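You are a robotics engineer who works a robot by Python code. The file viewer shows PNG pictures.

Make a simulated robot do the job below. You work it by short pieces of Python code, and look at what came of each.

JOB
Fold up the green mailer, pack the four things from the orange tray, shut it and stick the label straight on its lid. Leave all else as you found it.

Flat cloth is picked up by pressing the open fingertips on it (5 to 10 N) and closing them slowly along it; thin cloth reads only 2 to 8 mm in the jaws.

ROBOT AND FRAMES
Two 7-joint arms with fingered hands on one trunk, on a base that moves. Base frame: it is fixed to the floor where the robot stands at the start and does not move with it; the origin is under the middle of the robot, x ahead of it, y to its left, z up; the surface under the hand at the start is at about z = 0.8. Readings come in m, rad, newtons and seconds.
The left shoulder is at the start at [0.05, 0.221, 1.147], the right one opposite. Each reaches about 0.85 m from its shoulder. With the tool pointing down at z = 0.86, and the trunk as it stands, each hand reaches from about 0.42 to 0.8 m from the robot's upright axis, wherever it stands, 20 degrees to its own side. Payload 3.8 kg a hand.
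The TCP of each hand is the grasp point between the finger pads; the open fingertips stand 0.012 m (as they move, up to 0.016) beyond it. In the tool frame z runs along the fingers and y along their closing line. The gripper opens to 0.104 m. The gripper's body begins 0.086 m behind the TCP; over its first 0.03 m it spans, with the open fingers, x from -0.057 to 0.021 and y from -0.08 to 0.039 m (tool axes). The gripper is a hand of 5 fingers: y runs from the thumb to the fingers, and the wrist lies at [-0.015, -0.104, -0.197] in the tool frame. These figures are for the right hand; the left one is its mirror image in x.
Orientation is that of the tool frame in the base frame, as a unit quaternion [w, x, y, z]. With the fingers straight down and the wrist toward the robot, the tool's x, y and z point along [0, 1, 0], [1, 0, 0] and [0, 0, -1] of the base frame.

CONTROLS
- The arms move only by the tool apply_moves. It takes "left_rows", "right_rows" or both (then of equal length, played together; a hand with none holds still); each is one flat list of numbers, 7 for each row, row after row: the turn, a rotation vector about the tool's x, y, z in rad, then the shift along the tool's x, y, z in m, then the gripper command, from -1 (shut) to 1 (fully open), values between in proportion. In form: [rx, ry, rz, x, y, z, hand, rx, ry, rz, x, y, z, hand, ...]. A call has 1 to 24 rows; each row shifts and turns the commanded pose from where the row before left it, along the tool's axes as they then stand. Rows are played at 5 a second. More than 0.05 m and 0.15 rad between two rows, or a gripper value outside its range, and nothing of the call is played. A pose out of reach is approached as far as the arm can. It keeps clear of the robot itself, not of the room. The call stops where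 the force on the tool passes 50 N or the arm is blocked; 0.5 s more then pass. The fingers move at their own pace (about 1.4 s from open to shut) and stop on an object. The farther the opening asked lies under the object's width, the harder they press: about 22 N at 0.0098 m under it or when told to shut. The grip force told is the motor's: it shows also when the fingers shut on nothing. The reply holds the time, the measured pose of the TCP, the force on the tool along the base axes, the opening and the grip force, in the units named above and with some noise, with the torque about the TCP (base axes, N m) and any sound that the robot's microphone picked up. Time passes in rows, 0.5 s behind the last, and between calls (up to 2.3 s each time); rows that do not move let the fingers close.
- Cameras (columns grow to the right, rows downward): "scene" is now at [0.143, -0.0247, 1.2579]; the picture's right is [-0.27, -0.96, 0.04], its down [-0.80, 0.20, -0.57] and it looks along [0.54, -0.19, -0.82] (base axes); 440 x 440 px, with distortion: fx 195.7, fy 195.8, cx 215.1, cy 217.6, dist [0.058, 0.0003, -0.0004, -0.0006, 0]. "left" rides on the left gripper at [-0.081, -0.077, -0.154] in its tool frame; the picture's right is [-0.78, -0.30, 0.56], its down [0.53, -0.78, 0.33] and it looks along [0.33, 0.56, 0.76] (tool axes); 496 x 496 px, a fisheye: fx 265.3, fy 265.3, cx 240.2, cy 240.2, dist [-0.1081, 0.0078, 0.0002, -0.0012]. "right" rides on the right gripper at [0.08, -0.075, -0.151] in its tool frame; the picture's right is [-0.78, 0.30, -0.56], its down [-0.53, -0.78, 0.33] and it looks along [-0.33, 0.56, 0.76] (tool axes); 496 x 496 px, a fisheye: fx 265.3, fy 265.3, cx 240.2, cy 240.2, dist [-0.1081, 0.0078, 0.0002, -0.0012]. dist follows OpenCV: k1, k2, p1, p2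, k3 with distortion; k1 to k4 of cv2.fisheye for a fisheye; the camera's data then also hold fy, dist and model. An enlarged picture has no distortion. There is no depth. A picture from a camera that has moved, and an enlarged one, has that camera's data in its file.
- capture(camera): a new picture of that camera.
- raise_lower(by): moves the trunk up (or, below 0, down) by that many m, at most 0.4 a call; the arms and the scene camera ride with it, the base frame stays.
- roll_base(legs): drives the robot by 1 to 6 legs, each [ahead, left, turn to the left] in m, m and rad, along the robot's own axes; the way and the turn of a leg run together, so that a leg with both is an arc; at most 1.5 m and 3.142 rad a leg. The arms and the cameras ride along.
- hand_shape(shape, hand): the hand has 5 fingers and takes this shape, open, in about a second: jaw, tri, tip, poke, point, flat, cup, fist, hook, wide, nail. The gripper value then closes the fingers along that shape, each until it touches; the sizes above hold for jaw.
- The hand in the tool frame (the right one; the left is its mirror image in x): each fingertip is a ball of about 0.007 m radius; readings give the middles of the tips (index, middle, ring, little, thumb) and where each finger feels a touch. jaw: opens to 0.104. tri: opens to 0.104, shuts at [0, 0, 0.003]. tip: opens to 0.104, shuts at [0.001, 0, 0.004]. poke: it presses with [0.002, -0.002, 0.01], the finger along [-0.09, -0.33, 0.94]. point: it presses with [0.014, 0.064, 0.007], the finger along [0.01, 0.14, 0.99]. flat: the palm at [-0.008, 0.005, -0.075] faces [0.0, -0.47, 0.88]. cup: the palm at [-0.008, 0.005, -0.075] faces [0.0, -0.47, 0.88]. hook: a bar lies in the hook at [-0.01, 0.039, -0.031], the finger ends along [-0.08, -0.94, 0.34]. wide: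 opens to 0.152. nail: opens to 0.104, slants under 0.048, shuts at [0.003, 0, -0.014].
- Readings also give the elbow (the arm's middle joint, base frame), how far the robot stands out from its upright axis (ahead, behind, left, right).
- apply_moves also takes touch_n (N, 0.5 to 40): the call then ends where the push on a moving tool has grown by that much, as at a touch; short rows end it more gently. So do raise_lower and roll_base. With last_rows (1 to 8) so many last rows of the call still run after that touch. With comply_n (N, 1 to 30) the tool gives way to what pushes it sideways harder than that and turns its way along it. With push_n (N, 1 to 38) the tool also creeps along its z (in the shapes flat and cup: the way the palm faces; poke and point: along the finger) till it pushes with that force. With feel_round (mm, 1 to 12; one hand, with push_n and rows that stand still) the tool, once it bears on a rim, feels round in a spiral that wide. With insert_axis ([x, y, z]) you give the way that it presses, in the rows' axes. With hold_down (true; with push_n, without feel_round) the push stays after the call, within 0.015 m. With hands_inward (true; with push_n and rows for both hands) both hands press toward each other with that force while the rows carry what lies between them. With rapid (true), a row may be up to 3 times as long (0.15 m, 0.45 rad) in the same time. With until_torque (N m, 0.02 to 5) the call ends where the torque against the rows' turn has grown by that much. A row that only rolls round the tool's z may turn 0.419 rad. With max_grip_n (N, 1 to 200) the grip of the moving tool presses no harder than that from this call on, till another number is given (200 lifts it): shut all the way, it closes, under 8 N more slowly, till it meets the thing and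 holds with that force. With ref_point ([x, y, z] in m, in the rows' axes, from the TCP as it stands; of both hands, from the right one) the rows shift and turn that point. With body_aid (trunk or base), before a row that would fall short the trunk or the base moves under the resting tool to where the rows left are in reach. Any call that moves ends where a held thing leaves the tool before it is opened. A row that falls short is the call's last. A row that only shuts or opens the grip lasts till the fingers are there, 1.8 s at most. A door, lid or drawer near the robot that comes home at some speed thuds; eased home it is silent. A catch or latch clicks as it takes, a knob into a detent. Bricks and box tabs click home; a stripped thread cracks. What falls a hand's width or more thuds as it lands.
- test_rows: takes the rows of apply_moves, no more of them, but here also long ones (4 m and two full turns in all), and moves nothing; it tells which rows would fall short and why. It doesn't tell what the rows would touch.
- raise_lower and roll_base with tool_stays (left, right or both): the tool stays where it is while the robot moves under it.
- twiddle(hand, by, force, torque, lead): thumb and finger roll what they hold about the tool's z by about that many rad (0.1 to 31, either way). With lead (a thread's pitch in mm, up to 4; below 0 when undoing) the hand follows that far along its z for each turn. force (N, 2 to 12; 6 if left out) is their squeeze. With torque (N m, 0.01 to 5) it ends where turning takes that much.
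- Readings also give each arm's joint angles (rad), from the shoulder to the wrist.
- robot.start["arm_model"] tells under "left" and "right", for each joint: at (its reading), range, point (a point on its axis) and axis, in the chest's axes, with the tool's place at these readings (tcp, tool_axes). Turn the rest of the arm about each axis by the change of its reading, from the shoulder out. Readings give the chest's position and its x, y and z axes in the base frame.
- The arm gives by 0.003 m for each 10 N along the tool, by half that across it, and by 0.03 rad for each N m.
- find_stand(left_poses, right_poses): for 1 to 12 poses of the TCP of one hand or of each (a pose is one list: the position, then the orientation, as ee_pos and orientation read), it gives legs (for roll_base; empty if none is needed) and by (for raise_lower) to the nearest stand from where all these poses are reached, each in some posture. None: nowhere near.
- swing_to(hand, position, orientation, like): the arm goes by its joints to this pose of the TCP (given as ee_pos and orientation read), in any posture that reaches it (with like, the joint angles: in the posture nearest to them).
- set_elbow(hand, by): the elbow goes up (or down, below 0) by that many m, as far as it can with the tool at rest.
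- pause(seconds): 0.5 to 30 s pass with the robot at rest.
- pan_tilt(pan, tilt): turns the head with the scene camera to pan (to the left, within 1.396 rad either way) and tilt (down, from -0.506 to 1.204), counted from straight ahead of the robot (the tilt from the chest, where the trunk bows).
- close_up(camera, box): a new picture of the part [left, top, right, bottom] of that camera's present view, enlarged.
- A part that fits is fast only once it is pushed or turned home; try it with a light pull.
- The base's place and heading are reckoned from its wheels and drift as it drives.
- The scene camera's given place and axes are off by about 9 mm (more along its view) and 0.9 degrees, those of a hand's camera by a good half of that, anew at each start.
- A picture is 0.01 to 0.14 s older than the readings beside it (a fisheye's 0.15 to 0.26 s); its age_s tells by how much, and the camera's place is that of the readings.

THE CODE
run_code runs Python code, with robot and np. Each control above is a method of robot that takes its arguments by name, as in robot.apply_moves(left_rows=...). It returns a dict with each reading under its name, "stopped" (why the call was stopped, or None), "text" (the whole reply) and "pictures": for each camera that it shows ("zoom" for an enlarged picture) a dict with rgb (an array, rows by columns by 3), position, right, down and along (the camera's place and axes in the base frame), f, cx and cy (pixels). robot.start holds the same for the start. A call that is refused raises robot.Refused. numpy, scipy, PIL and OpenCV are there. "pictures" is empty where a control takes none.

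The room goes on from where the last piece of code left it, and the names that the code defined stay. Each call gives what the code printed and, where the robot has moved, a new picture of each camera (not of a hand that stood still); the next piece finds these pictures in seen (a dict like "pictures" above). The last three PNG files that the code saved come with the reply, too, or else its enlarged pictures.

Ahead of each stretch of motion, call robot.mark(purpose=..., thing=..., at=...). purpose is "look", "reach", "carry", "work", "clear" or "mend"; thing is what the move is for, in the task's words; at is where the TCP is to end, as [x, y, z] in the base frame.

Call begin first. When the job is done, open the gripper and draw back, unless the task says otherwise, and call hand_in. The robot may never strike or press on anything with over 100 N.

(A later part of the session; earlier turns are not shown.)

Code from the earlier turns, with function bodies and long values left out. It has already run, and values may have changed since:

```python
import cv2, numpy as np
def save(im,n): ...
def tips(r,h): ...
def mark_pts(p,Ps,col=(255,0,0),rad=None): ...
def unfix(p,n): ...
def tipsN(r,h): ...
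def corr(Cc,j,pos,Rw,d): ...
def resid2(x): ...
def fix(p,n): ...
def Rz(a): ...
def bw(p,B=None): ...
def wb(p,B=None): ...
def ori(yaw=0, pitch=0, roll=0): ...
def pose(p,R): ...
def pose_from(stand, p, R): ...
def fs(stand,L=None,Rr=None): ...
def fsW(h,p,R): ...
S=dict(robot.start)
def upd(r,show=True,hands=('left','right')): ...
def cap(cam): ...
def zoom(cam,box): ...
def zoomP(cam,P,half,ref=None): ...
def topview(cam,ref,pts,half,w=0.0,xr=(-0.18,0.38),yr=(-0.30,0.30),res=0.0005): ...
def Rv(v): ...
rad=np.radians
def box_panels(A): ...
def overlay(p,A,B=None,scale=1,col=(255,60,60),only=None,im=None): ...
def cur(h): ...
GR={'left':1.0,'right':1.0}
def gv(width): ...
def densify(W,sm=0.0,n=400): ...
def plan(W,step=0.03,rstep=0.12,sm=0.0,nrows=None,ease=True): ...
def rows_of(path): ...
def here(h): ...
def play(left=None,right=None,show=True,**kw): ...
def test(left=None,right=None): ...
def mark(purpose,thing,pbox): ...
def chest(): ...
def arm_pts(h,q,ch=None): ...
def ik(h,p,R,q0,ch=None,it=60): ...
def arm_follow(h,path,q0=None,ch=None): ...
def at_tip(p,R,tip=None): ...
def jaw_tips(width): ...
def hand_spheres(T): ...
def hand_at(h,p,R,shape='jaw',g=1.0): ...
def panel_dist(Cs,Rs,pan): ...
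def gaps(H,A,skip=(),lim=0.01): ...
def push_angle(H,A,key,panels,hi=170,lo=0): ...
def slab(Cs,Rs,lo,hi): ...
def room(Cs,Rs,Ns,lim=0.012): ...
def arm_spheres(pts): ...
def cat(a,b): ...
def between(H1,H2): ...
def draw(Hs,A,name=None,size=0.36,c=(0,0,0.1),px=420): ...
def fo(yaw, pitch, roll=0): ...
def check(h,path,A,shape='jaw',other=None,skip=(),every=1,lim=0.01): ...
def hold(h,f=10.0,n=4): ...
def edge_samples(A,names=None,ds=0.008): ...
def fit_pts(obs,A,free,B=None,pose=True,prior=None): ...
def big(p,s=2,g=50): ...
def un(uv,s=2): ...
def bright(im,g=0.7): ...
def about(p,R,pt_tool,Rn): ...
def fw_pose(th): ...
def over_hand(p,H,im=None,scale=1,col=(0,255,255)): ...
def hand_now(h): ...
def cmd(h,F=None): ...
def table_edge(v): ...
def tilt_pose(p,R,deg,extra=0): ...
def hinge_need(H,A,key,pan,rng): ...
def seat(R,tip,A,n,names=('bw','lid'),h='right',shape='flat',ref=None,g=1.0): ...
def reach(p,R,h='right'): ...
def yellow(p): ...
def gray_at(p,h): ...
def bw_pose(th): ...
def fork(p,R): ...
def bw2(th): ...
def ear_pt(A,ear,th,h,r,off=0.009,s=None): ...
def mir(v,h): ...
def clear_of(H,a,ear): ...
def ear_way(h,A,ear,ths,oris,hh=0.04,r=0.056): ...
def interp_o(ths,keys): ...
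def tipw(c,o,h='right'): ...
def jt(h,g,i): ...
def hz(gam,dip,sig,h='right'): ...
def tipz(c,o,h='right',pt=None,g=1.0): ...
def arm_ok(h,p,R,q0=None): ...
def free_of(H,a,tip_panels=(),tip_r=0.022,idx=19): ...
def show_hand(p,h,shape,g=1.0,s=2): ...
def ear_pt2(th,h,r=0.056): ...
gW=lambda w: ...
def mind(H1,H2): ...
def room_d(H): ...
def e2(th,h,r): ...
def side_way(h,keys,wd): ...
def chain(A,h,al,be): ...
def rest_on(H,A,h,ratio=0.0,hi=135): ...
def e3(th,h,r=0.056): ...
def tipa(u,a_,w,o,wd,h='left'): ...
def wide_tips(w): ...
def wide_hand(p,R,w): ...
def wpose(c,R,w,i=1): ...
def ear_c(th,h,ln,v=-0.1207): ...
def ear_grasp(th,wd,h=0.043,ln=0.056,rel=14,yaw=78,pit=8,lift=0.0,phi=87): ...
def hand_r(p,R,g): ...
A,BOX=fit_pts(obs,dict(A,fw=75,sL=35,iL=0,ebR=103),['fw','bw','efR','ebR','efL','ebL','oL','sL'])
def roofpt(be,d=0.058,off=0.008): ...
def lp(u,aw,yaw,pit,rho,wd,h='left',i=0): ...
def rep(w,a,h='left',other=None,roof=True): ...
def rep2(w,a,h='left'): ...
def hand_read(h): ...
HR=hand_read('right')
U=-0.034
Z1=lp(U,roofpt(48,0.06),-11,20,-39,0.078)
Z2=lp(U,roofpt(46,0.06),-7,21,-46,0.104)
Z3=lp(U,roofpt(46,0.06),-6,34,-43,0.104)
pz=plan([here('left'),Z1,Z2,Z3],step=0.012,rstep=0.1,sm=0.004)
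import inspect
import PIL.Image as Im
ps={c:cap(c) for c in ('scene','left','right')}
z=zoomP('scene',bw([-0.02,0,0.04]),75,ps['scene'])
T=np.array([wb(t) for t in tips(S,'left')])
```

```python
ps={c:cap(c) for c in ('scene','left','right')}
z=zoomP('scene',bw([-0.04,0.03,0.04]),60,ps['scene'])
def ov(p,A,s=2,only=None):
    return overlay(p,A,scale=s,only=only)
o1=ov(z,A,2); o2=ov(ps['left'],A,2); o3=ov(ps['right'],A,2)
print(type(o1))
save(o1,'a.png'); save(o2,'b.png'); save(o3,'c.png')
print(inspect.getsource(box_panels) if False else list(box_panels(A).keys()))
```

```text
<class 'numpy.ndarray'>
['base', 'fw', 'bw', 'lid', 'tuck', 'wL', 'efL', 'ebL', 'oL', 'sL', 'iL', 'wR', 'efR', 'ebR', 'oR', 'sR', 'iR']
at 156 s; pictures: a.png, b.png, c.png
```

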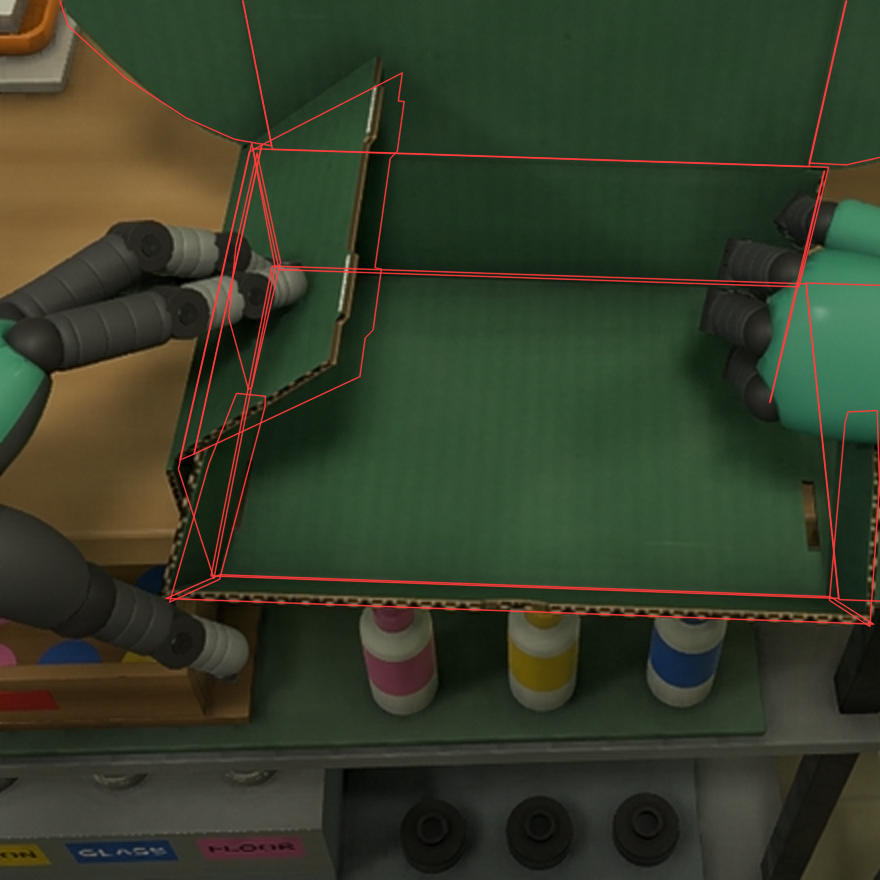

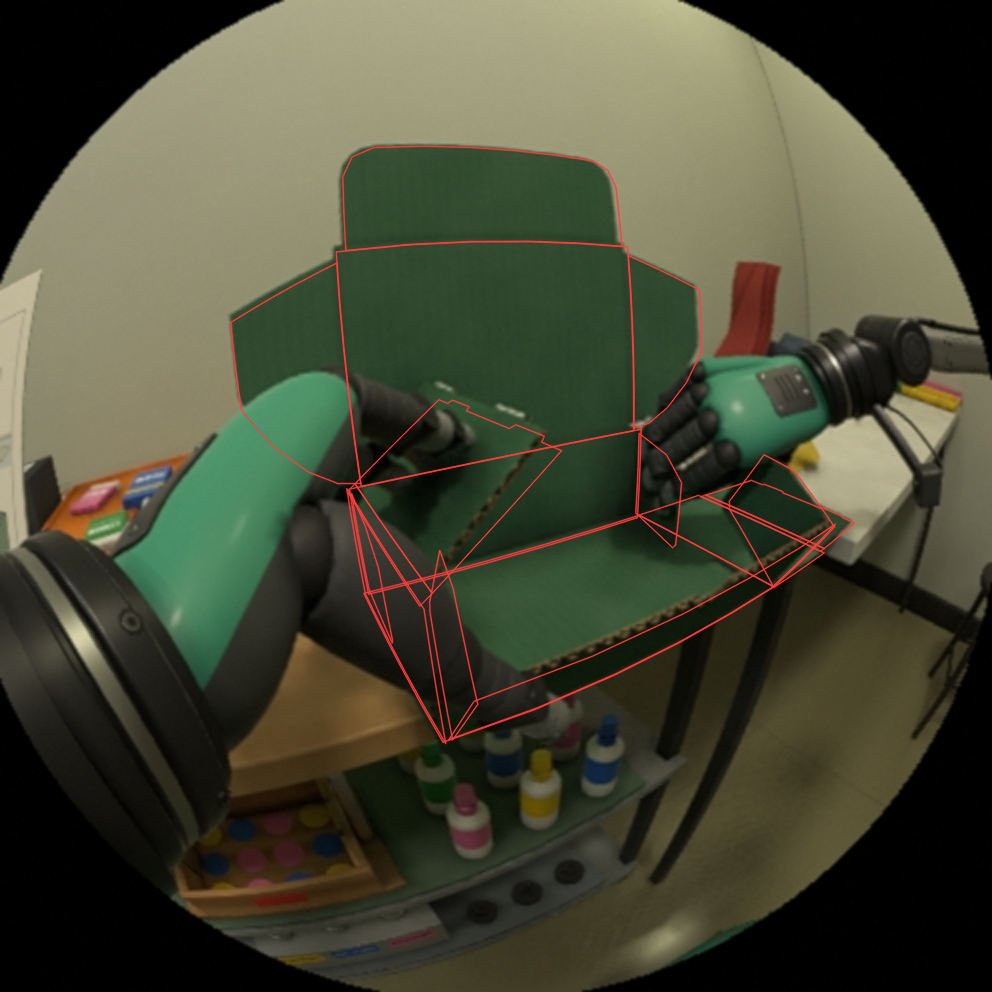

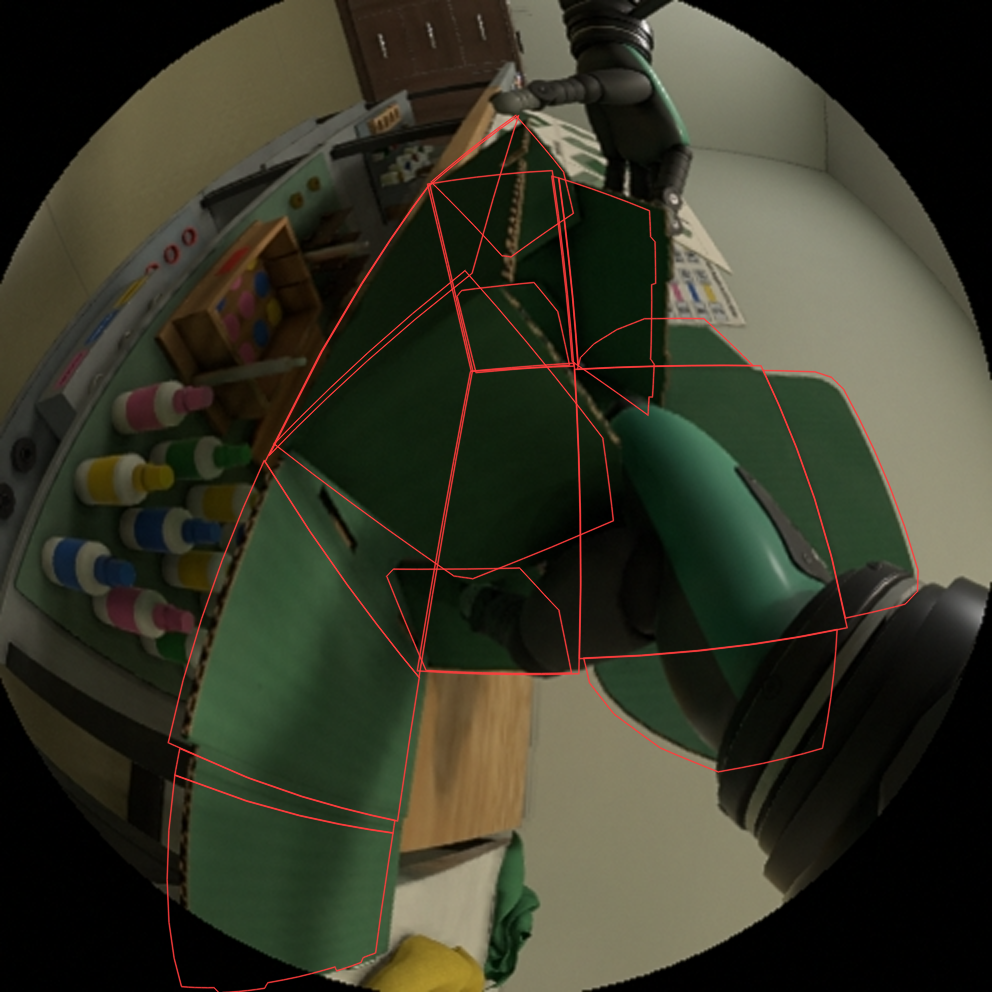

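```python
A.update(fw=59,sL=47,oL=89.5)
HR=hand_read('right')
for fw in (59,65,70,75,80,85,88,90):
    out=[]
    for ef in (76,81,86,91,96):
        a=dict(A,fw=fw,efR=ef); out.append(gaps(HR,a,skip=tuple(k for k in box_panels(a) if k!='efR'),lim=0.02))
    print(fw,out)
p,R=cur('right'); print(p,R.round(2))
for c,r_,n in zip(*HR): print(n,c.round(3),r_)
print(box_panels(dict(A,fw=88))['efR'])
```

```text
59 [['efR:thumb -11.3'], ['efR:thumb -5.6'], ['efR:palm -1.5'], ['efR:palm -1.7'], ['efR:palm -3.4']]
65 [['efR:thumb -11.7'], ['efR:thumb -6.0'], ['efR:thumb -0.0'], ['efR:palm 0.8'], ['efR:palm -0.6']]
70 [['efR:thumb -11.6'], ['efR:thumb -6.2'], ['efR:thumb -0.2'], ['efR:palm 2.1'], ['efR:palm 1.0']]
75 [['efR:thumb -11.7'], ['efR:thumb -6.5'], ['efR:thumb -0.5'], ['efR:palm 3.2'], ['efR:palm 2.1']]
80 [['efR:thumb -11.8'], ['efR:thumb -6.5'], ['efR:thumb -2.0'], ['efR:thumb 3.1'], ['efR:palm 5.1']]
85 [['efR:thumb -10.8'], ['efR:thumb -8.6'], ['efR:thumb -3.7'], ['efR:thumb 1.7'], ['efR:thumb 7.1']]
88 [['efR:thumb -10.8'], ['efR:thumb -8.6'], ['efR:thumb -4.5'], ['efR:thumb 0.6'], ['efR:thumb 6.3']]
90 [['efR:thumb -10.6'], ['efR:thumb -10.2'], ['efR:thumb -5.1'], ['efR:thumb -0.0'], ['efR:thumb 5.6']]
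[ 0.0142 -0.0946  0.0364] [[-0.72 -0.04  0.69]
 [ 0.11  0.98  0.18]
 [-0.68  0.21 -0.7 ]]
index [-0.042 -0.082  0.087] 0.0105
index [-0.038 -0.081  0.084] 0.010375
index [-0.033 -0.079  0.08 ] 0.01025
index [-0.029 -0.077  0.077] 0.010125
index [-0.025 -0.075  0.073] 0.01
index [-0.021 -0.073  0.07 ] 0.009875
index [-0.017 -0.071  0.066] 0.00975
index [-0.013 -0.07   0.063] 0.009625
index [-0.009 -0.068  0.059] 0.0095
index [-0.009 -0.068  0.059] 0.009
index [-0.006 -0.07   0.056] 0.0089
index [-0.003 -0.071  0.053] 0.008799999999999999
index [ 0.    -0.073  0.049] 0.0087
index [ 0.004 -0.075  0.046] 0.0086
index [ 0.007 -0.076  0.043] 0.0085
index [ 0.007 -0.076  0.043] 0.0075
index [ 0.009 -0.079  0.041] 0.007375
index [ 0.011 -0.083  0.038] 0.0072499999999999995
index [ 0.013 -0.086  0.036] 0.007125
index [ 0.015 -0.089  0.034] 0.007
index [ 0.018 -0.089  0.03 ] 0.0065
index [ 0.022 -0.091  0.026] 0.001
middle [-0.027 -0.081  0.098] 0.0105
middle [-0.023 -0.079  0.094] 0.010375
middle [-0.019 -0.076  0.09 ] 0.01025
middle [-0.015 -0.074  0.086] 0.010125
middle [-0.011 -0.072  0.083] 0.01
middle [-0.007 -0.069  0.079] 0.009875
middle [-0.003 -0.067  0.075] 0.00975
middle [ 0.001 -0.065  0.071] 0.009625
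middle [ 0.005 -0.063  0.067] 0.0095
middle [ 0.005 -0.063  0.067] 0.009
middle [ 0.008 -0.065  0.063] 0.0089
middle [ 0.011 -0.067  0.06 ] 0.008799999999999999
middle [ 0.014 -0.07   0.056] 0.0087
middle [ 0.017 -0.072  0.053] 0.0086
middle [ 0.02  -0.075  0.049] 0.0085
middle [ 0.02  -0.075  0.049] 0.0075
middle [ 0.021 -0.079  0.047] 0.007375
middle [ 0.022 -0.083  0.045] 0.0072499999999999995
middle [ 0.023 -0.087  0.044] 0.007125
middle [ 0.024 -0.091  0.042] 0.007
middle [ 0.028 -0.093  0.038] 0.0065
middle [ 0.031 -0.096  0.034] 0.001
ring [-0.016 -0.086  0.111] 0.0105
ring [-0.012 -0.084  0.107] 0.010375
ring [-0.008 -0.081  0.103] 0.01025
ring [-0.004 -0.079  0.099] 0.010125
ring [-0.001 -0.077  0.096] 0.01
ring [ 0.003 -0.074  0.092] 0.009875
ring [ 0.007 -0.072  0.088] 0.00975
ring [ 0.011 -0.069  0.085] 0.009625
ring [ 0.015 -0.067  0.081] 0.0095
ring [ 0.015 -0.067  0.081] 0.009
ring [ 0.017 -0.069  0.078] 0.0089
ring [ 0.02  -0.071  0.074] 0.008799999999999999
ring [ 0.023 -0.073  0.071] 0.0087
ring [ 0.026 -0.075  0.067] 0.0086
ring [ 0.029 -0.077  0.064] 0.0085
ring [ 0.029 -0.077  0.064] 0.0075
ring [ 0.03  -0.081  0.062] 0.007375
ring [ 0.031 -0.085  0.06 ] 0.0072499999999999995
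ring [ 0.033 -0.089  0.058] 0.007125
ring [ 0.034 -0.092  0.056] 0.007
ring [ 0.037 -0.094  0.052] 0.0065
ring [ 0.04  -0.096  0.048] 0.001
little [-0.006 -0.098  0.124] 0.0105
little [-0.003 -0.096  0.121] 0.010375
little [-0.    -0.095  0.117] 0.01025
little [ 0.003 -0.093  0.114] 0.010125
little [ 0.006 -0.091  0.111] 0.01
little [ 0.009 -0.09   0.108] 0.009875
little [ 0.013 -0.088  0.105] 0.00975
little [ 0.016 -0.087  0.101] 0.009625
little [ 0.019 -0.085  0.098] 0.0095
little [ 0.019 -0.085  0.098] 0.009
little [ 0.021 -0.086  0.095] 0.0089
little [ 0.024 -0.087  0.092] 0.008799999999999999
little [ 0.026 -0.089  0.089] 0.0087
little [ 0.029 -0.09   0.086] 0.0086
little [ 0.031 -0.091  0.083] 0.0085
little [ 0.031 -0.091  0.083] 0.0075
little [ 0.033 -0.093  0.081] 0.007375
little [ 0.035 -0.096  0.079] 0.0072499999999999995
little [ 0.036 -0.098  0.077] 0.007125
little [ 0.038 -0.101  0.075] 0.007
little [ 0.042 -0.101  0.071] 0.0065
little [ 0.045 -0.102  0.067] 0.001
thumb [-0.055 -0.137  0.088] 0.017
thumb [-0.05  -0.137  0.084] 0.01642857142857143
thumb [-0.045 -0.136  0.079] 0.015857142857142858
thumb [-0.04  -0.135  0.075] 0.015285714285714286
thumb [-0.035 -0.134  0.07 ] 0.014714285714285714
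thumb [-0.03  -0.133  0.065] 0.014142857142857145
thumb [-0.025 -0.133  0.061] 0.013571428571428571
thumb [-0.02  -0.132  0.056] 0.013
thumb [-0.02  -0.132  0.056] 0.011
thumb [-0.016 -0.13   0.053] 0.01075
thumb [-0.011 -0.127  0.051] 0.0105
thumb [-0.007 -0.125  0.048] 0.010249999999999999
thumb [-0.003 -0.123  0.045] 0.01
thumb [ 0.002 -0.12   0.042] 0.00975
thumb [ 0.006 -0.118  0.039] 0.0095
thumb [ 0.006 -0.118  0.039] 0.008
thumb [ 0.009 -0.114  0.038] 0.00775
thumb [ 0.012 -0.11   0.038] 0.0075
thumb [ 0.015 -0.106  0.037] 0.00725
thumb [ 0.018 -0.102  0.036] 0.007
palm [-0.045 -0.091  0.094] 0.016
palm [-0.049 -0.104  0.096] 0.0166
palm [-0.053 -0.117  0.099] 0.0172
palm [-0.058 -0.13   0.101] 0.0178
palm [-0.062 -0.143  0.104] 0.0184
palm [-0.067 -0.156  0.106] 0.019
palm [-0.029 -0.093  0.109] 0.016
palm [-0.033 -0.106  0.111] 0.0166
palm [-0.038 -0.119  0.114] 0.0172
palm [-0.042 -0.133  0.116] 0.0178
palm [-0.046 -0.146  0.119] 0.0184
palm [-0.051 -0.159  0.121] 0.019
palm [-0.013 -0.096  0.124] 0.016
palm [-0.017 -0.109  0.126] 0.0166
palm [-0.022 -0.122  0.129] 0.0172
palm [-0.026 -0.135  0.131] 0.0178
palm [-0.031 -0.148  0.134] 0.0184
palm [-0.035 -0.161  0.136] 0.019
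wrist [-0.067 -0.18   0.13 ] 0.038
wrist [-0.077 -0.193  0.138] 0.039
wrist [-0.086 -0.207  0.147] 0.04
wrist [-0.096 -0.22   0.155] 0.041
wrist [-0.106 -0.233  0.163] 0.042
cam [-0.153 -0.194  0.074] 0.028
cam [-0.153 -0.194  0.074] 0.013
cam [-0.143 -0.196  0.086] 0.013
cam [-0.132 -0.197  0.098] 0.013
cam [-0.121 -0.199  0.11 ] 0.013
cam [-0.11  -0.2    0.122] 0.013
(array([[-0.0756, -0.1125,  0.003 ],
       [-0.0103, -0.1171,  0.0053],
       [-0.0064, -0.1174,  0.0094],
       [-0.0081, -0.1174,  0.0581],
       [-0.0325, -0.1157,  0.07  ],
       [-0.078 , -0.1125,  0.072 ]]), array([[ 0.0349, -0.997 ,  0.0697, -0.1859],
       [ 0.    ,  0.0698,  0.9976, -0.1046],
       [-0.9994, -0.0348,  0.0024, -0.0804],
       [ 0.    ,  0.    ,  0.    ,  1.    ]]))
at 156 s; pictures: none, as the robot has not moved
```

```python
from scipy.optimize import brentq
from scipy.spatial.transform import Rotation as Rot
def two_tips(ci,ct,Rref,h='left',spin=0.0):
    ci=np.array(ci,float); ct=np.array(ct,float); D=np.linalg.norm(ci-ct)
    f=lambda wd: np.linalg.norm(np.array(jaw_tips(wd)[0])-np.array(jaw_tips(wd)[4]))-D
    wd=0.104 if f(0.104)<0 else brentq(f,0,0.104)
    ti,tt=mir(jaw_tips(wd)[0],h),mir(jaw_tips(wd)[4],h)
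    a=Rref@(ti-tt); a/=np.linalg.norm(a); b=(ci-ct)/D
    ax=np.cross(a,b); s=np.linalg.norm(ax); R=(Rv(ax/s*np.arcsin(s)) if s>1e-9 else np.eye(3))@Rref
    R=Rv(b*rad(spin))@R
    return (ci-R@ti,R,gv(wd))
h0=here('left')
def th(fw,d=0.06,v=0.097): # thumb centre on the front wall's outer face
    f=rad(fw); o=0.0085
    return (-0.0755-d*np.cos(f)-o*np.sin(f),v,0.0015+d*np.sin(f)-o*np.cos(f))
def ix(be,u=-0.034,d=0.058):
    a_,w=roofpt(be,d); return (u,0.1165-a_,w)
print(ix(47),ix(53),ix(72))
W=[h0]; Rr=h0[1]
keys=[((-0.034,0.078,0.123),th(62),59,47),((-0.034,0.077,0.122),th(75),75,48),((-0.034,0.075,0.120),th(88),88,52),(ix(62),th(88.5,0.057),88,62),(ix(73),th(88.5,0.053),88,73)]
for ci,ct,fw,be in keys:
    w=two_tips(ci,ct,Rr); Rr=w[1]; W.append(w)
    print(round((w[2]+1)*0.052,3),w[1][:,2].round(2),end=' '); rep(w,dict(A,fw=fw,sL=be,efR=91),other=HR)
pp=plan(W,step=0.006,rstep=0.06)
print(len(pp)); check('left',pp,dict(A,fw=88),skip=('fw','sL','iL','efL'),other=HR,every=2)
```

```text
(-0.034, np.float64(0.0790374721865881), np.float64(0.12040673449657827)) (-0.034, np.float64(0.07449366060247341), np.float64(0.11629435542319715)) (-0.034, np.float64(0.06331085800988068), np.float64(0.10053143780410817))
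0.092 [ 0.38 -0.73 -0.58] [-0.072  0.091  0.087] thumb [-0.111  0.097  0.05 ] roof 51.0 middle fw 70 None ['efL:thumb 2.2'] [] index-middle 135 0.308
0.079 [ 0.37 -0.72 -0.58] [-0.066  0.091  0.09 ] thumb [-0.099  0.097  0.057] roof 53.0 middle fw 76.0 thumb [] [] index-middle 134 0.313
0.066 [ 0.37 -0.73 -0.58] [-0.059  0.09   0.091] thumb [-0.086  0.097  0.061] roof 56.0 middle fw 88.0 thumb [] [] index-middle 131 0.323
0.063 [ 0.29 -0.69 -0.66] [-0.058  0.087  0.085] thumb [-0.085  0.097  0.058] roof 71.0 middle fw 89.0 thumb [] [] index-middle 122 0.322
0.061 [ 0.23 -0.65 -0.73] [-0.058  0.084  0.078] thumb [-0.085  0.097  0.054] roof 86.0 ring fw 89.0 thumb [] [] index-middle 115 0.323
11
0 [-0.08   0.09   0.088] [] [] index-middle 137 [-0.43  0.53 -0.02  2.38  1.28 -0.44 -0.25] 
2 [-0.075  0.091  0.088] [] [] index-middle 136 [-0.4   0.58 -0.04  2.33  1.49 -0.39 -0.47] 
4 [-0.066  0.091  0.09 ] [] [] index-middle 134 [-0.35  0.58 -0.05  2.29  1.62 -0.42 -0.64] 
6 [-0.059  0.089  0.09 ] [] [] index-middle 129 [-0.29  0.59 -0.06  2.25  1.66 -0.48 -0.71] 
8 [-0.058  0.086  0.083] [] [] index-middle 121 [-0.21  0.7  -0.1   2.25  1.52 -0.5  -0.52] 
10 [-0.058  0.084  0.078] [] [] index-middle 115 [-0.15  0.74 -0.14  2.25  1.44 -0.55 -0.4 ]
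at 156 s; pictures: none, as the robot has not moved
```

```python
def ypr(R,h='left'):
    y=R[:,1]; yaw=np.degrees(np.arctan2(y[1],y[0])); pit=np.degrees(np.arcsin(y[2]))
    Q=ori(yaw,pit).T@R; return round(yaw,1),round(pit,1),round(np.degrees(np.arctan2(Q[0,2],Q[0,0])),1)
print(ypr(h0[1]))
for w in W: print(ypr(w[1]))
for sp in (-20,-10,0,10,20):
    for be in (66,70,73):
        w=two_tips(ix(be),th(88.5,0.053),W[3][1],spin=sp); print(sp,be,ypr(w[1]),end=' '); rep(w,dict(A,fw=88,sL=be,efR=91),other=HR)
```

```text
(np.float64(-5.7), np.float64(34.3), np.float64(-42.9))
(np.float64(-5.7), np.float64(34.3), np.float64(-42.9))
(np.float64(-10.1), np.float64(40.8), np.float64(-40.5))
(np.float64(-12.6), np.float64(41.8), np.float64(-38.8))
(np.float64(-17.4), np.float64(44.4), np.float64(-35.6))
(np.float64(-23.4), np.float64(39.4), np.float64(-31.0))
(np.float64(-28.2), np.float64(35.0), np.float64(-27.7))
-20 66 (np.float64(-26.4), np.float64(38.1), np.float64(-49.0)) [-0.057  0.085  0.08 ] thumb [-0.085  0.097  0.054] roof 87.0 ring fw 89.0 thumb ['efL:thumb 7.7'] [] index-middle 119 0.391
-20 70 (np.float64(-28.0), np.float64(35.6), np.float64(-47.8)) [-0.057  0.084  0.078] thumb [-0.085  0.097  0.054] roof 93.0 little fw 88.0 thumb ['efL:thumb 7.6'] [] index-middle 116 0.39
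-20 73 (np.float64(-29.1), np.float64(33.6), np.float64(-47.1)) [-0.057  0.083  0.077] thumb [-0.085  0.097  0.054] roof 100.0 little fw 89.0 thumb ['efL:thumb 7.5'] [] index-middle 115 0.389
-10 66 (np.float64(-25.8), np.float64(38.7), np.float64(-39.4)) [-0.058  0.085  0.081] thumb [-0.085  0.097  0.054] roof 81.0 ring fw 89.0 thumb [] [] index-middle 119 0.357
-10 70 (np.float64(-27.5), np.float64(36.2), np.float64(-38.2)) [-0.058  0.084  0.079] thumb [-0.085  0.097  0.054] roof 87.0 ring fw 88.0 thumb [] [] index-middle 116 0.356
-10 73 (np.float64(-28.6), np.float64(34.3), np.float64(-37.4)) [-0.058  0.084  0.078] thumb [-0.085  0.097  0.054] roof 92.0 ring fw 89.0 thumb [] [] index-middle 115 0.355
0 66 (np.float64(-25.4), np.float64(39.4), np.float64(-29.7)) [-0.058  0.085  0.081] thumb [-0.085  0.097  0.054] roof 76.0 middle fw 89.0 thumb [] [] index-middle 119 0.325
0 70 (np.float64(-27.1), np.float64(36.9), np.float64(-28.4)) [-0.058  0.084  0.08 ] thumb [-0.085  0.097  0.054] roof 81.0 ring fw 88.0 thumb [] [] index-middle 117 0.324
0 73 (np.float64(-28.2), np.float64(35.0), np.float64(-27.7)) [-0.058  0.084  0.078] thumb [-0.085  0.097  0.054] roof 86.0 ring fw 89.0 thumb [] [] index-middle 115 0.323
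10 66 (np.float64(-25.1), np.float64(40.1), np.float64(-19.9)) [-0.059  0.085  0.082] thumb [-0.085  0.097  0.054] roof 72.0 middle fw 89.0 thumb [] [] index-middle 120 0.297
10 70 (np.float64(-26.9), np.float64(37.7), np.float64(-18.6)) [-0.059  0.084  0.08 ] thumb [-0.085  0.097  0.054] roof 77.0 middle fw 88.0 thumb [] [] index-middle 117 0.295
10 73 (np.float64(-28.0), np.float64(35.8), np.float64(-17.8)) [-0.059  0.084  0.079] thumb [-0.085  0.097  0.054] roof 81.0 middle fw 89.0 thumb [] [] index-middle 115 0.294
20 66 (np.float64(-25.1), np.float64(40.9), np.float64(-9.9)) [-0.059  0.085  0.082] thumb [-0.085  0.097  0.054] roof 71.0 index fw 89.0 thumb [] [] index-middle 120 0.274
20 70 (np.float64(-26.8), np.float64(38.5), np.float64(-8.7)) [-0.059  0.084  0.081] thumb [-0.085  0.097  0.054] roof 75.0 index fw 88.0 thumb [] [] index-middle 117 0.273
20 73 (np.float64(-27.9), np.float64(36.6), np.float64(-7.9)) [-0.059  0.083  0.079] thumb [-0.085  0.097  0.054] roof 78.0 index fw 89.0 thumb [] [] index-middle 116 0.272
at 156 s; pictures: none, as the robot has not moved
```

```python
pp=plan(W[:4],step=0.004,rstep=0.05)
print(len(pp))
mark('work','green mailer',pp[-1][0])
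r=play(left=pp,touch_n=7)
r=robot.pause(seconds=0.5); upd(r)
T=np.array([wb(t) for t in tips(S,'left')]); print(T.round(3)); print(S['left_ft_force'],S['right_ft_force'])
ps={c:cap(c) for c in ('scene','left','right')}
z=zoomP('scene',bw([-0.02,0.0,0.04]),64,ps['scene'])
a=dict(A,fw=88,sL=55,efR=91)
save(ov(z,a),'a.png'); save(ov(ps['left'],a),'b.png'); save(ov(ps['right'],a),'c.png')
```

```text
8
t 157.4 stopped: None
  left box [-0.0592  0.0894  0.091 ] F [-2.3786  0.7157  1.    ] w 0.0748 gf 7.9 q [-0.298, 0.546, -0.042, 2.244, 1.691, -0.497, -0.763]
  right box [ 0.0143 -0.0947  0.0367] F [ 3.1965 -2.1054 14.7   ] w 0.0005 gf 21.7 q [0.55, 1.105, -0.894, 2.136, 1.025, -0.344, -0.908]
  | left_touch: [[-0.0064, 0.0432, 0.0117], -, -, -, [0.0019, -0.0283, 0.0068]]
  | right_touch: [[0.0022, 0.0015, 0.0019], [-0.0102, -0.0007, 0.0024], [-0.0268, -0.0003, -0.0018], [-0.0411, -0.0001, -0.0089], [-0.0035, -0.0046, 0.0028]]
  | left joints allow a turn about the tool's z of: [3.316, 0.0]
  err left [-0.3601 -0.5397 -0.3489] mm 0.2 deg
t 158.1 stopped: None
  left box [-0.0589  0.0893  0.0911] F [-1.6671 -0.1752  2.    ] w 0.0618 gf 4.4 q [-0.297, 0.548, -0.044, 2.244, 1.686, -0.496, -0.757]
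  right box [ 0.0143 -0.0947  0.0367] F [ 2.8167 -2.4872 14.6   ] w 0.0005 gf 21.8 q [0.55, 1.105, -0.894, 2.136, 1.025, -0.344, -0.908]
  | left_mean force: [-1.07, 0.26, 1.44]
  | left_touch: [[-0.0061, 0.0372, 0.009], [0.0051, 0.0421, 0.0118], -, -, [0.0029, -0.0294, 0.0059]]
  | right_mean force: [2.46, -2.81, 15.13]
  | right_touch: [[0.0022, 0.0019, 0.0014], [-0.0094, -0.0012, 0.0018], [-0.0272, -0.0008, -0.0026], [-0.041, 0.0009, -0.0089], [-0.0027, -0.0032, 0.0031]]
[[-0.034  0.075  0.119]
 [-0.021  0.085  0.113]
 [-0.015  0.1    0.106]
 [-0.01   0.117  0.107]
 [-0.082  0.093  0.067]]
[-1.6, 0.5, 2.0] [1.6, -3.4, 14.6]
at 158 s; pictures: scene, left, a.png, b.png, c.png
```

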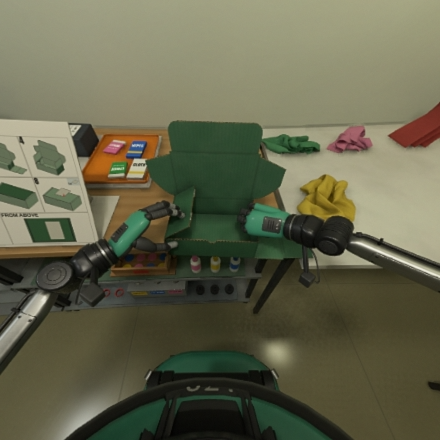

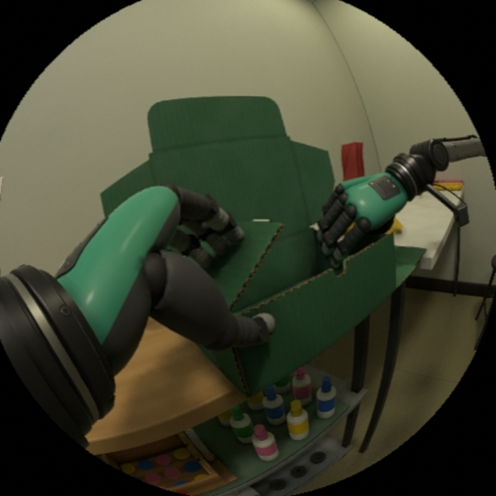

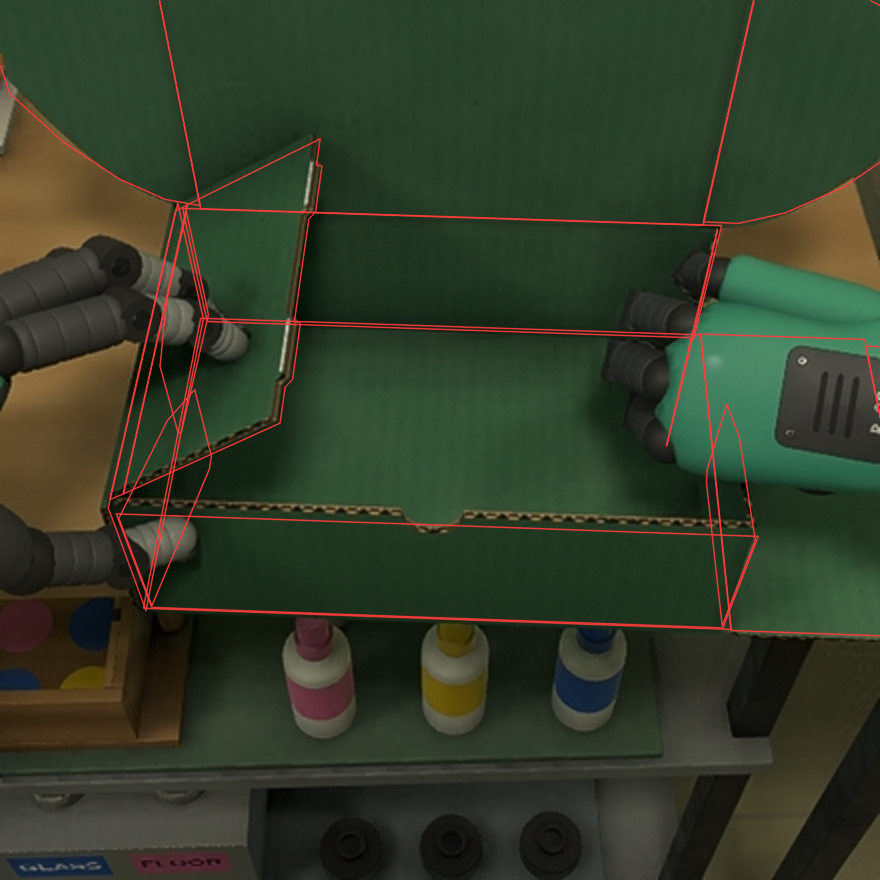

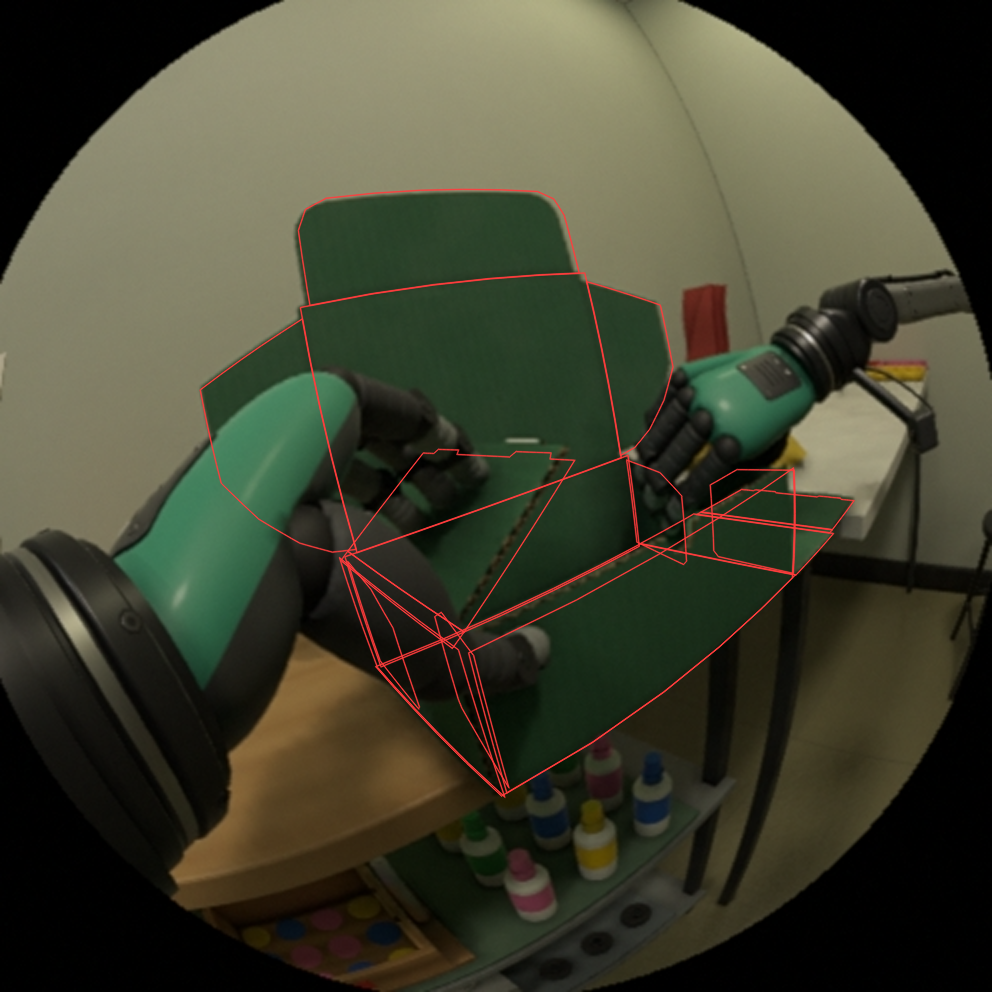

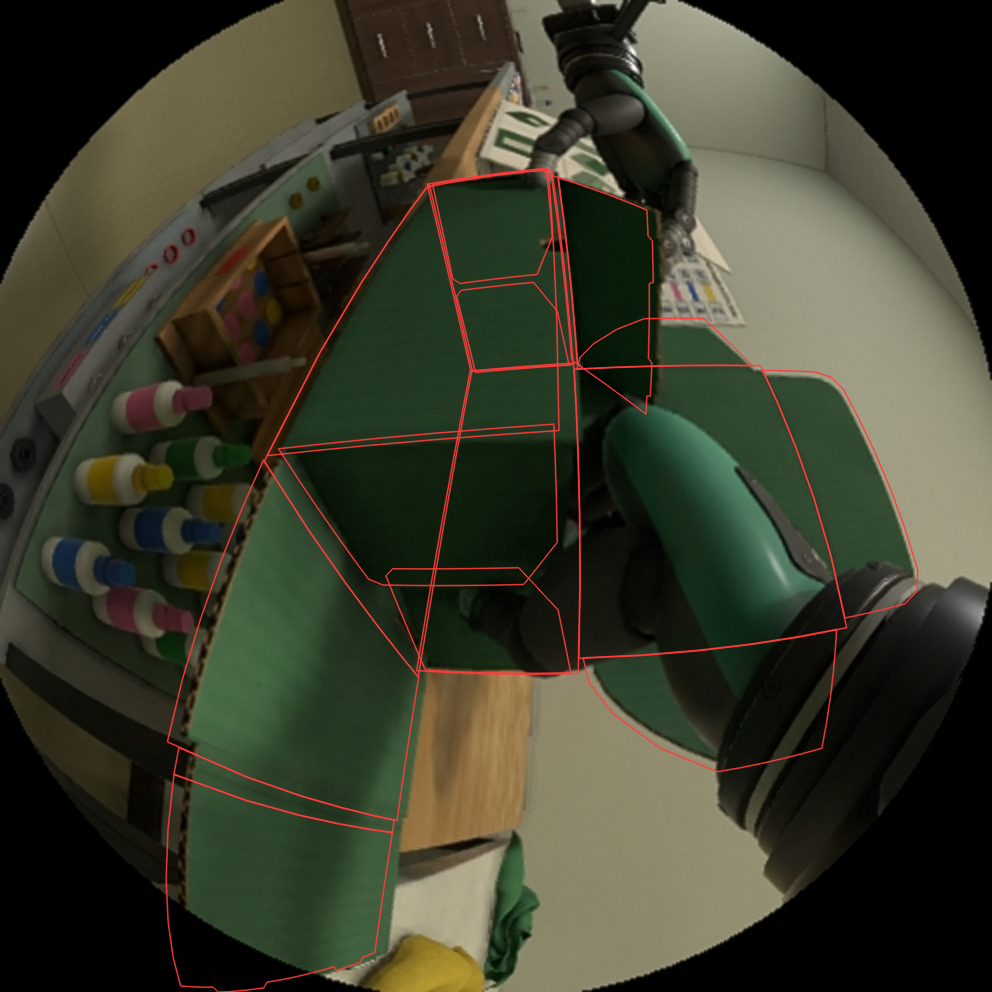

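```python
A.update(fw=91,sL=55,efR=91)
HR=hand_read('right')
def roof_of(w,a,h='left'):
    n='L' if h=='left' else 'R'; H=hand_at(h,w[0],w[1],'jaw',w[2])
    return push_angle(H,dict(a),'s'+n,['s'+n,'i'+n],hi=110,lo=20)
h0=here('left'); print(h0,GR)
keys=[(ix(60),(-0.0855,0.097,0.059),0),(ix(68),(-0.086,0.098,0.054),3),
      (ix(70),(-0.094,0.113,0.053),8),(ix(72),(-0.089,0.131,0.052),8),(ix(74),(-0.070,0.139,0.050),5),(ix(76),(-0.048,0.135,0.047),3),(ix(78),(-0.032,0.128,0.044),0)]
W=[h0]; Rr=h0[1]
for ci,ct,sp in keys:
    w=two_tips(ci,ct,Rr,spin=sp); Rr=w[1]; W.append(w)
    print(round((w[2]+1)*0.052,3),ypr(w[1]),end=' '); rep(w,dict(A,fw=88,sL=80),other=HR)
pp=plan(W,step=0.008,rstep=0.1)
print(len(pp)); check('left',pp,dict(A,fw=88,sL=80),skip=('sL','iL'),other=HR,every=2)
```

```text
(array([-0.0589,  0.0893,  0.0911]), array([[ 0.6302,  0.6852,  0.3651],
       [ 0.654 , -0.2151, -0.7253],
       [-0.4184,  0.6959, -0.5837]]), np.float64(0.27640645391014695)) {'left': np.float64(0.27640645391014695), 'right': np.float64(-1.0)}
0.063 (np.float64(-22.3), np.float64(40.1), np.float64(-31.9)) [-0.058  0.087  0.086] thumb [-0.085  0.097  0.059] roof 69.0 middle fw 89.0 thumb [] [] index-middle 124 0.322
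0.064 (np.float64(-26.8), np.float64(38.1), np.float64(-25.9)) [-0.059  0.085  0.08 ] thumb [-0.086  0.098  0.054] roof 77.0 middle fw 88.0 thumb [] [] index-middle 119 0.316
0.077 (np.float64(-34.6), np.float64(32.4), np.float64(-12.9)) [-0.063  0.092  0.08 ] thumb [-0.094  0.113  0.053] roof 76.0 middle fw 80.0 thumb [] [] index-middle 118 0.292
0.085 (np.float64(-47.0), np.float64(29.8), np.float64(1.6)) [-0.06   0.1    0.079] thumb [-0.089  0.131  0.052] roof 77.0 index fw 70 None [] [] index-middle 116 0.286
0.082 (np.float64(-61.0), np.float64(31.4), np.float64(13.5)) [-0.051  0.103  0.077] thumb [-0.07   0.139  0.05 ] roof 79.0 index fw 70 None [] [] index-middle 115 0.301
0.075 (np.float64(-75.3), np.float64(35.9), np.float64(23.8)) [-0.04   0.1    0.075] thumb [-0.048  0.135  0.047] roof 80.0 index fw 70 None [] [] index-middle 114 0.332
0.069 (np.float64(-87.7), np.float64(39.9), np.float64(30.8)) [-0.032  0.097  0.073] thumb [-0.032  0.128  0.044] roof 82.0 index fw 70 None ['oL:thumb 3.1'] [] index-middle 113 0.368
15
0 [-0.059  0.089  0.091] ['fw:thumb 0.6'] [] index-middle 131 [-0.3   0.55 -0.04  2.25  1.68 -0.49 -0.75] 
2 [-0.058  0.086  0.083] ['fw:thumb 0.3', 'efL:thumb 9.8'] [] index-middle 121 [-0.23  0.68 -0.1   2.27  1.48 -0.49 -0.51] 
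4 [-0.062  0.09   0.08 ] ['fw:thumb 6.6', 'efL:thumb 7.8'] [] index-middle 118 [-0.19  0.74 -0.12  2.34  1.14 -0.57 -0.25] 
6 [-0.061  0.097  0.079] ['fw:thumb 9.4', 'efL:thumb 9.8', 'oL:thumb 9.2'] [] index-middle 117 [-0.15  0.79 -0.13  2.38  1.02 -0.64 -0.26] 
8 [-0.056  0.101  0.078] [] [] index-middle 116 [-0.11  0.87 -0.17  2.36  1.07 -0.6  -0.43] 
10 [-0.047  0.102  0.077] [] [] index-middle 115 [-0.05  0.98 -0.24  2.3   1.34 -0.46 -0.78] 
12 [-0.038  0.1    0.075] ['oL:thumb 8.7'] [] index-middle 114 [-0.02  0.93 -0.25  2.19  1.8  -0.49 -1.38] 
14 [-0.032  0.097  0.073] ['oL:thumb 3.1'] [] index-middle 113 [ 0.    0.8  -0.22  2.07  1.98 -0.68 -1.67]
at 158 s; pictures: none, as the robot has not moved
```

```python
print([np.round(j['range'],2).tolist() for j in robot.start['arm_model']['left']['joints']] if 'joints' in robot.start['arm_model']['left'] else robot.start['arm_model']['left'].keys())
def cpt(be,d,off=0.0085):
    b=rad(be); return (0.0068+d*np.sin(b)-off*np.cos(b),0.076+d*np.cos(b)+off*np.sin(b))
def ixc(be,d,u=-0.034,h='left',off=0.0085):
    a_,w=cpt(be,d,off); return (u,(0.1165-a_)*(1 if h=='left' else -1),w)
def with_roll(ci,ct,Rref,roll,h='left'):
    f=lambda sp: ypr(two_tips(ci,ct,Rref,h,sp)[1])[2]-roll
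    sps=np.arange(-60,61,2.0); sp=sps[np.argmin([abs(f(s)) for s in sps])]
    return two_tips(ci,ct,Rref,h,sp)
def inner_of(w,a,h='left'):
    n='L' if h=='left' else 'R'; H=hand_at(h,w[0],w[1],'jaw',w[2])
    return push_angle(H,dict(a,**{'s'+n:90}),'i'+n,['i'+n],hi=95,lo=-10)
for roll in (10,20):
    Rr=W[-1][1]; print('roll',roll)
    for be,d,tw in ((90,0.050,0.043),(110,0.048,0.041),(130,0.046,0.040),(150,0.045,0.038),(165,0.045,0.036),(180,0.045,0.034)):
        w=with_roll(ixc(be,d),(-0.030,0.1255,tw),Rr,roll); Rr=w[1]
        a=dict(A,fw=88,sL=90,iL=be-90,efL=90,ebL=90,oL=90)
        H=hand_at('left',w[0],w[1],'jaw',w[2]); q=arm_follow('left',pp+[w])[-1][0]
        print(be,round((w[2]+1)*0.052,3),ypr(w[1]),w[0].round(3),inner_of(w,a)[::2],gaps(H,a,skip=('iL',),lim=0.008),room(*H,lim=0.025),between(H,HR),q.round(2))
```

```text
dict_keys(['at', 'range', 'point', 'axis', 'slides', 'tcp', 'tool_axes'])
roll 10
90 0.063 (np.float64(-88.5), np.float64(33.8), np.float64(9.6)) [-0.03   0.094  0.067] (np.float64(3.0), np.str_('index')) ['efL:thumb 4.0', 'oL:thumb 1.0'] [] middle-middle 108 [ 0.4   0.85 -0.46  1.87  1.99 -0.99 -1.37]
110 0.054 (np.float64(-88.5), np.float64(24.4), np.float64(10.4)) [-0.03   0.095  0.058] (np.float64(22.0), np.str_('index')) ['efL:thumb 4.0', 'oL:thumb 1.0'] [] middle-middle 102 [ 0.5   0.9  -0.56  1.93  1.82 -0.97 -1.22]
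130 0.043 (np.float64(-88.2), np.float64(14.9), np.float64(9.2)) [-0.03   0.098  0.05 ] (np.float64(43.0), np.str_('middle')) ['efL:thumb 4.0', 'oL:thumb 1.0'] [] middle-middle 103 [ 0.61  0.91 -0.66  1.95  1.64 -1.03 -1.04]
150 0.031 (np.float64(-87.8), np.float64(6.7), np.float64(10.2)) [-0.03   0.103  0.043] (np.float64(63.0), np.str_('middle')) ['efL:thumb 4.0', 'oL:thumb 1.0'] [] middle-middle 103 [ 0.67  0.9  -0.72  1.99  1.48 -1.09 -0.92]
165 0.02 (np.float64(-87.2), np.float64(1.1), np.float64(9.1)) [-0.03   0.107  0.039] (np.float64(79.0), np.str_('middle')) ['efL:thumb 4.0', 'oL:thumb 1.0'] [] middle-middle 107 [ 0.73  0.87 -0.76  1.99  1.39 -1.17 -0.84]
180 0.009 (np.float64(-85.9), np.float64(-2.3), np.float64(10.0)) [-0.03   0.113  0.036] (np.float64(94.0), np.str_('middle')) ['efL:middle 0.8', 'ebL:ring 3.6', 'oL:thumb 1.0'] ['bench:index 21.5'] middle-middle 116 [ 0.73  0.87 -0.77  2.01  1.31 -1.2  -0.78]
roll 20
90 0.063 (np.float64(-88.9), np.float64(34.5), np.float64(19.8)) [-0.03   0.094  0.067] (np.float64(2.0), np.str_('index')) ['efL:thumb 4.0', 'oL:thumb 1.0'] [] index-middle 110 [ 0.25  0.88 -0.38  1.98  1.95 -0.83 -1.47]
110 0.054 (np.float64(-88.9), np.float64(25.2), np.float64(20.5)) [-0.03   0.095  0.058] (np.float64(22.0), np.str_('index')) ['efL:thumb 4.0', 'oL:thumb 1.0'] [] middle-middle 104 [ 0.35  0.95 -0.49  2.04  1.75 -0.79 -1.29]
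130 0.043 (np.float64(-88.6), np.float64(15.8), np.float64(19.3)) [-0.03   0.098  0.05 ] (np.float64(42.0), np.str_('index')) ['efL:thumb 4.0', 'oL:thumb 1.0'] [] middle-middle 105 [ 0.49  0.98 -0.61  2.07  1.56 -0.85 -1.1 ]
150 0.031 (np.float64(-88.4), np.float64(7.9), np.float64(20.2)) [-0.03   0.103  0.044] (np.float64(62.0), np.str_('index')) ['efL:thumb 4.0', 'oL:thumb 1.0'] [] middle-middle 105 [ 0.55  0.96 -0.67  2.1   1.37 -0.93 -0.96]
165 0.02 (np.float64(-88.0), np.float64(2.9), np.float64(20.9)) [-0.03   0.107  0.04 ] (np.float64(78.0), np.str_('middle')) ['efL:thumb 4.0', 'oL:thumb 1.0'] [] middle-middle 110 [ 0.58  0.95 -0.7   2.12  1.27 -0.98 -0.89]
180 0.009 (np.float64(-86.9), np.float64(-0.1), np.float64(19.6)) [-0.03   0.113  0.037] (np.float64(94.0), np.str_('middle')) ['efL:middle 1.1', 'ebL:little 4.6', 'oL:thumb 1.0', 'sL:little 7.4'] ['bench:index 21.6'] middle-middle 117 [ 0.61  0.94 -0.72  2.12  1.22 -1.04 -0.84]
at 158 s; pictures: none, as the robot has not moved
```

```python
print(np.round(robot.start['arm_model']['left']['range'],2).tolist())
keys=[(ix(60),(-0.0855,0.097,0.059),-31),(ix(68),(-0.086,0.098,0.054),-25),
      (ix(71),(-0.094,0.113,0.053),-15),(ix(73),(-0.089,0.131,0.052),-4),(ix(75),(-0.070,0.140,0.050),5),(ix(77,d=0.056),(-0.048,0.136,0.047),12),(ix(79,d=0.054),(-0.031,0.129,0.044),17)]
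W=[h0]; Rr=h0[1]
for ci,ct,ro in keys:
    w=with_roll(ci,ct,Rr,ro); Rr=w[1]; W.append(w)
    print(round((w[2]+1)*0.052,3),ypr(w[1]),end=' '); rep(w,dict(A,fw=88,sL=80),other=HR)
pp=plan(W,step=0.007,rstep=0.085)
print(len(pp)); check('left',pp,dict(A,fw=88,sL=80),skip=('sL','iL'),other=HR,every=2)
print([round((w[2]+1)*0.052,3) for w in pp])
print(test(left=pp))
```

```text
[[-1.15, 2.97], [-0.4, 2.57], [-2.57, 2.57], [0.03, 2.51], [-2.86, 2.86], [-2.01, 2.01], [-3.0, 3.0]]
0.063 (np.float64(-22.3), np.float64(40.1), np.float64(-31.9)) [-0.058  0.087  0.086] thumb [-0.085  0.097  0.059] roof 69.0 middle fw 89.0 thumb [] [] index-middle 124 0.322
0.064 (np.float64(-26.8), np.float64(38.2), np.float64(-24.9)) [-0.059  0.085  0.08 ] thumb [-0.086  0.098  0.054] roof 77.0 middle fw 88.0 thumb [] [] index-middle 119 0.313
0.076 (np.float64(-34.9), np.float64(31.6), np.float64(-15.7)) [-0.062  0.092  0.079] thumb [-0.094  0.113  0.053] roof 79.0 middle fw 80.0 thumb [] [] index-middle 117 0.3
0.084 (np.float64(-47.1), np.float64(29.0), np.float64(-3.4)) [-0.06   0.1    0.078] thumb [-0.089  0.131  0.052] roof 78.0 index fw 70 None [] [] index-middle 116 0.299
0.083 (np.float64(-61.3), np.float64(30.0), np.float64(5.4)) [-0.05   0.103  0.077] thumb [-0.07  0.14  0.05] roof 80.0 index fw 70 None [] [] index-middle 114 0.323
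0.073 (np.float64(-74.7), np.float64(34.7), np.float64(12.1)) [-0.039  0.102  0.074] thumb [-0.048  0.136  0.047] roof 82.0 index fw 70 None [] [] index-middle 115 0.359
0.066 (np.float64(-87.8), np.float64(39.3), np.float64(17.4)) [-0.031  0.099  0.072] thumb [-0.031  0.129  0.044] roof 84.0 index fw 70 None ['oL:thumb 4.1'] [] index-middle 116 0.401
17
0 [-0.059  0.089  0.091] ['fw:thumb 0.6'] [] index-middle 131 [-0.3   0.55 -0.04  2.25  1.68 -0.49 -0.75] 
2 [-0.058  0.087  0.084] ['fw:thumb -0.0', 'efL:thumb 9.8'] [] index-middle 123 [-0.24  0.67 -0.09  2.26  1.51 -0.49 -0.54] 
4 [-0.061  0.089  0.08 ] ['fw:thumb 4.6', 'efL:thumb 7.3'] [] index-middle 118 [-0.19  0.74 -0.12  2.31  1.25 -0.55 -0.32] 
6 [-0.061  0.094  0.079] ['fw:thumb 8.2', 'efL:thumb 9.0', 'oL:thumb 9.5'] [] index-middle 117 [-0.12  0.79 -0.13  2.33  1.17 -0.65 -0.28] 
8 [-0.059  0.1    0.078] [] [] index-middle 116 [-0.06  0.85 -0.16  2.33  1.19 -0.68 -0.38] 
10 [-0.052  0.103  0.077] [] [] index-middle 115 [ 0.01  0.9  -0.2   2.26  1.39 -0.67 -0.66] 
12 [-0.043  0.102  0.075] [] [] index-middle 115 [ 0.05  0.87 -0.22  2.16  1.63 -0.72 -1.01] 
14 [-0.036  0.101  0.073] ['oL:thumb 8.3'] [] index-middle 115 [ 0.11  0.79 -0.22  2.04  1.83 -0.85 -1.3 ] 
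16 [-0.031  0.099  0.072] ['oL:thumb 4.1'] [] index-middle 116 [ 0.17  0.73 -0.23  1.94  1.93 -0.98 -1.47] 
[np.float64(0.066), np.float64(0.065), np.float64(0.063), np.float64(0.065), np.float64(0.07), np.float64(0.076), np.float64(0.079), np.float64(0.082), np.float64(0.084), np.float64(0.084), np.float64(0.083), np.float64(0.081), np.float64(0.077), np.float64(0.073), np.float64(0.07), np.float64(0.067), np.float64(0.066)]
TEST 16 rows: every row is in reach
left fingertips at the last pose, as now bent (base frame): [[0.392, -0.08, 0.892], [0.407, -0.083, 0.897], [0.424, -0.08, 0.9], [0.436, -0.075, 0.914], [0.415, -0.027, 0.847]]
{'stopped': None, 'text': 'every row is in reach\nleft fingertips at the last pose, as now bent (base frame): [[0.392, -0.08, 0.892], [0.407, -0.083, 0.897], [0.424, -0.08, 0.9], [0.436, -0.075, 0.914], [0.415, -0.027, 0.847]]', 'every row is in reach': '', 'left fingertips at the last pose, as now bent (base frame)': [[0.392, -0.08, 0.892], [0.407, -0.083, 0.897], [0.424, -0.08, 0.9], [0.436, -0.075, 0.914], [0.415, -0.027, 0.847]], 'pictures': {}}
at 158 s; pictures: scene
```

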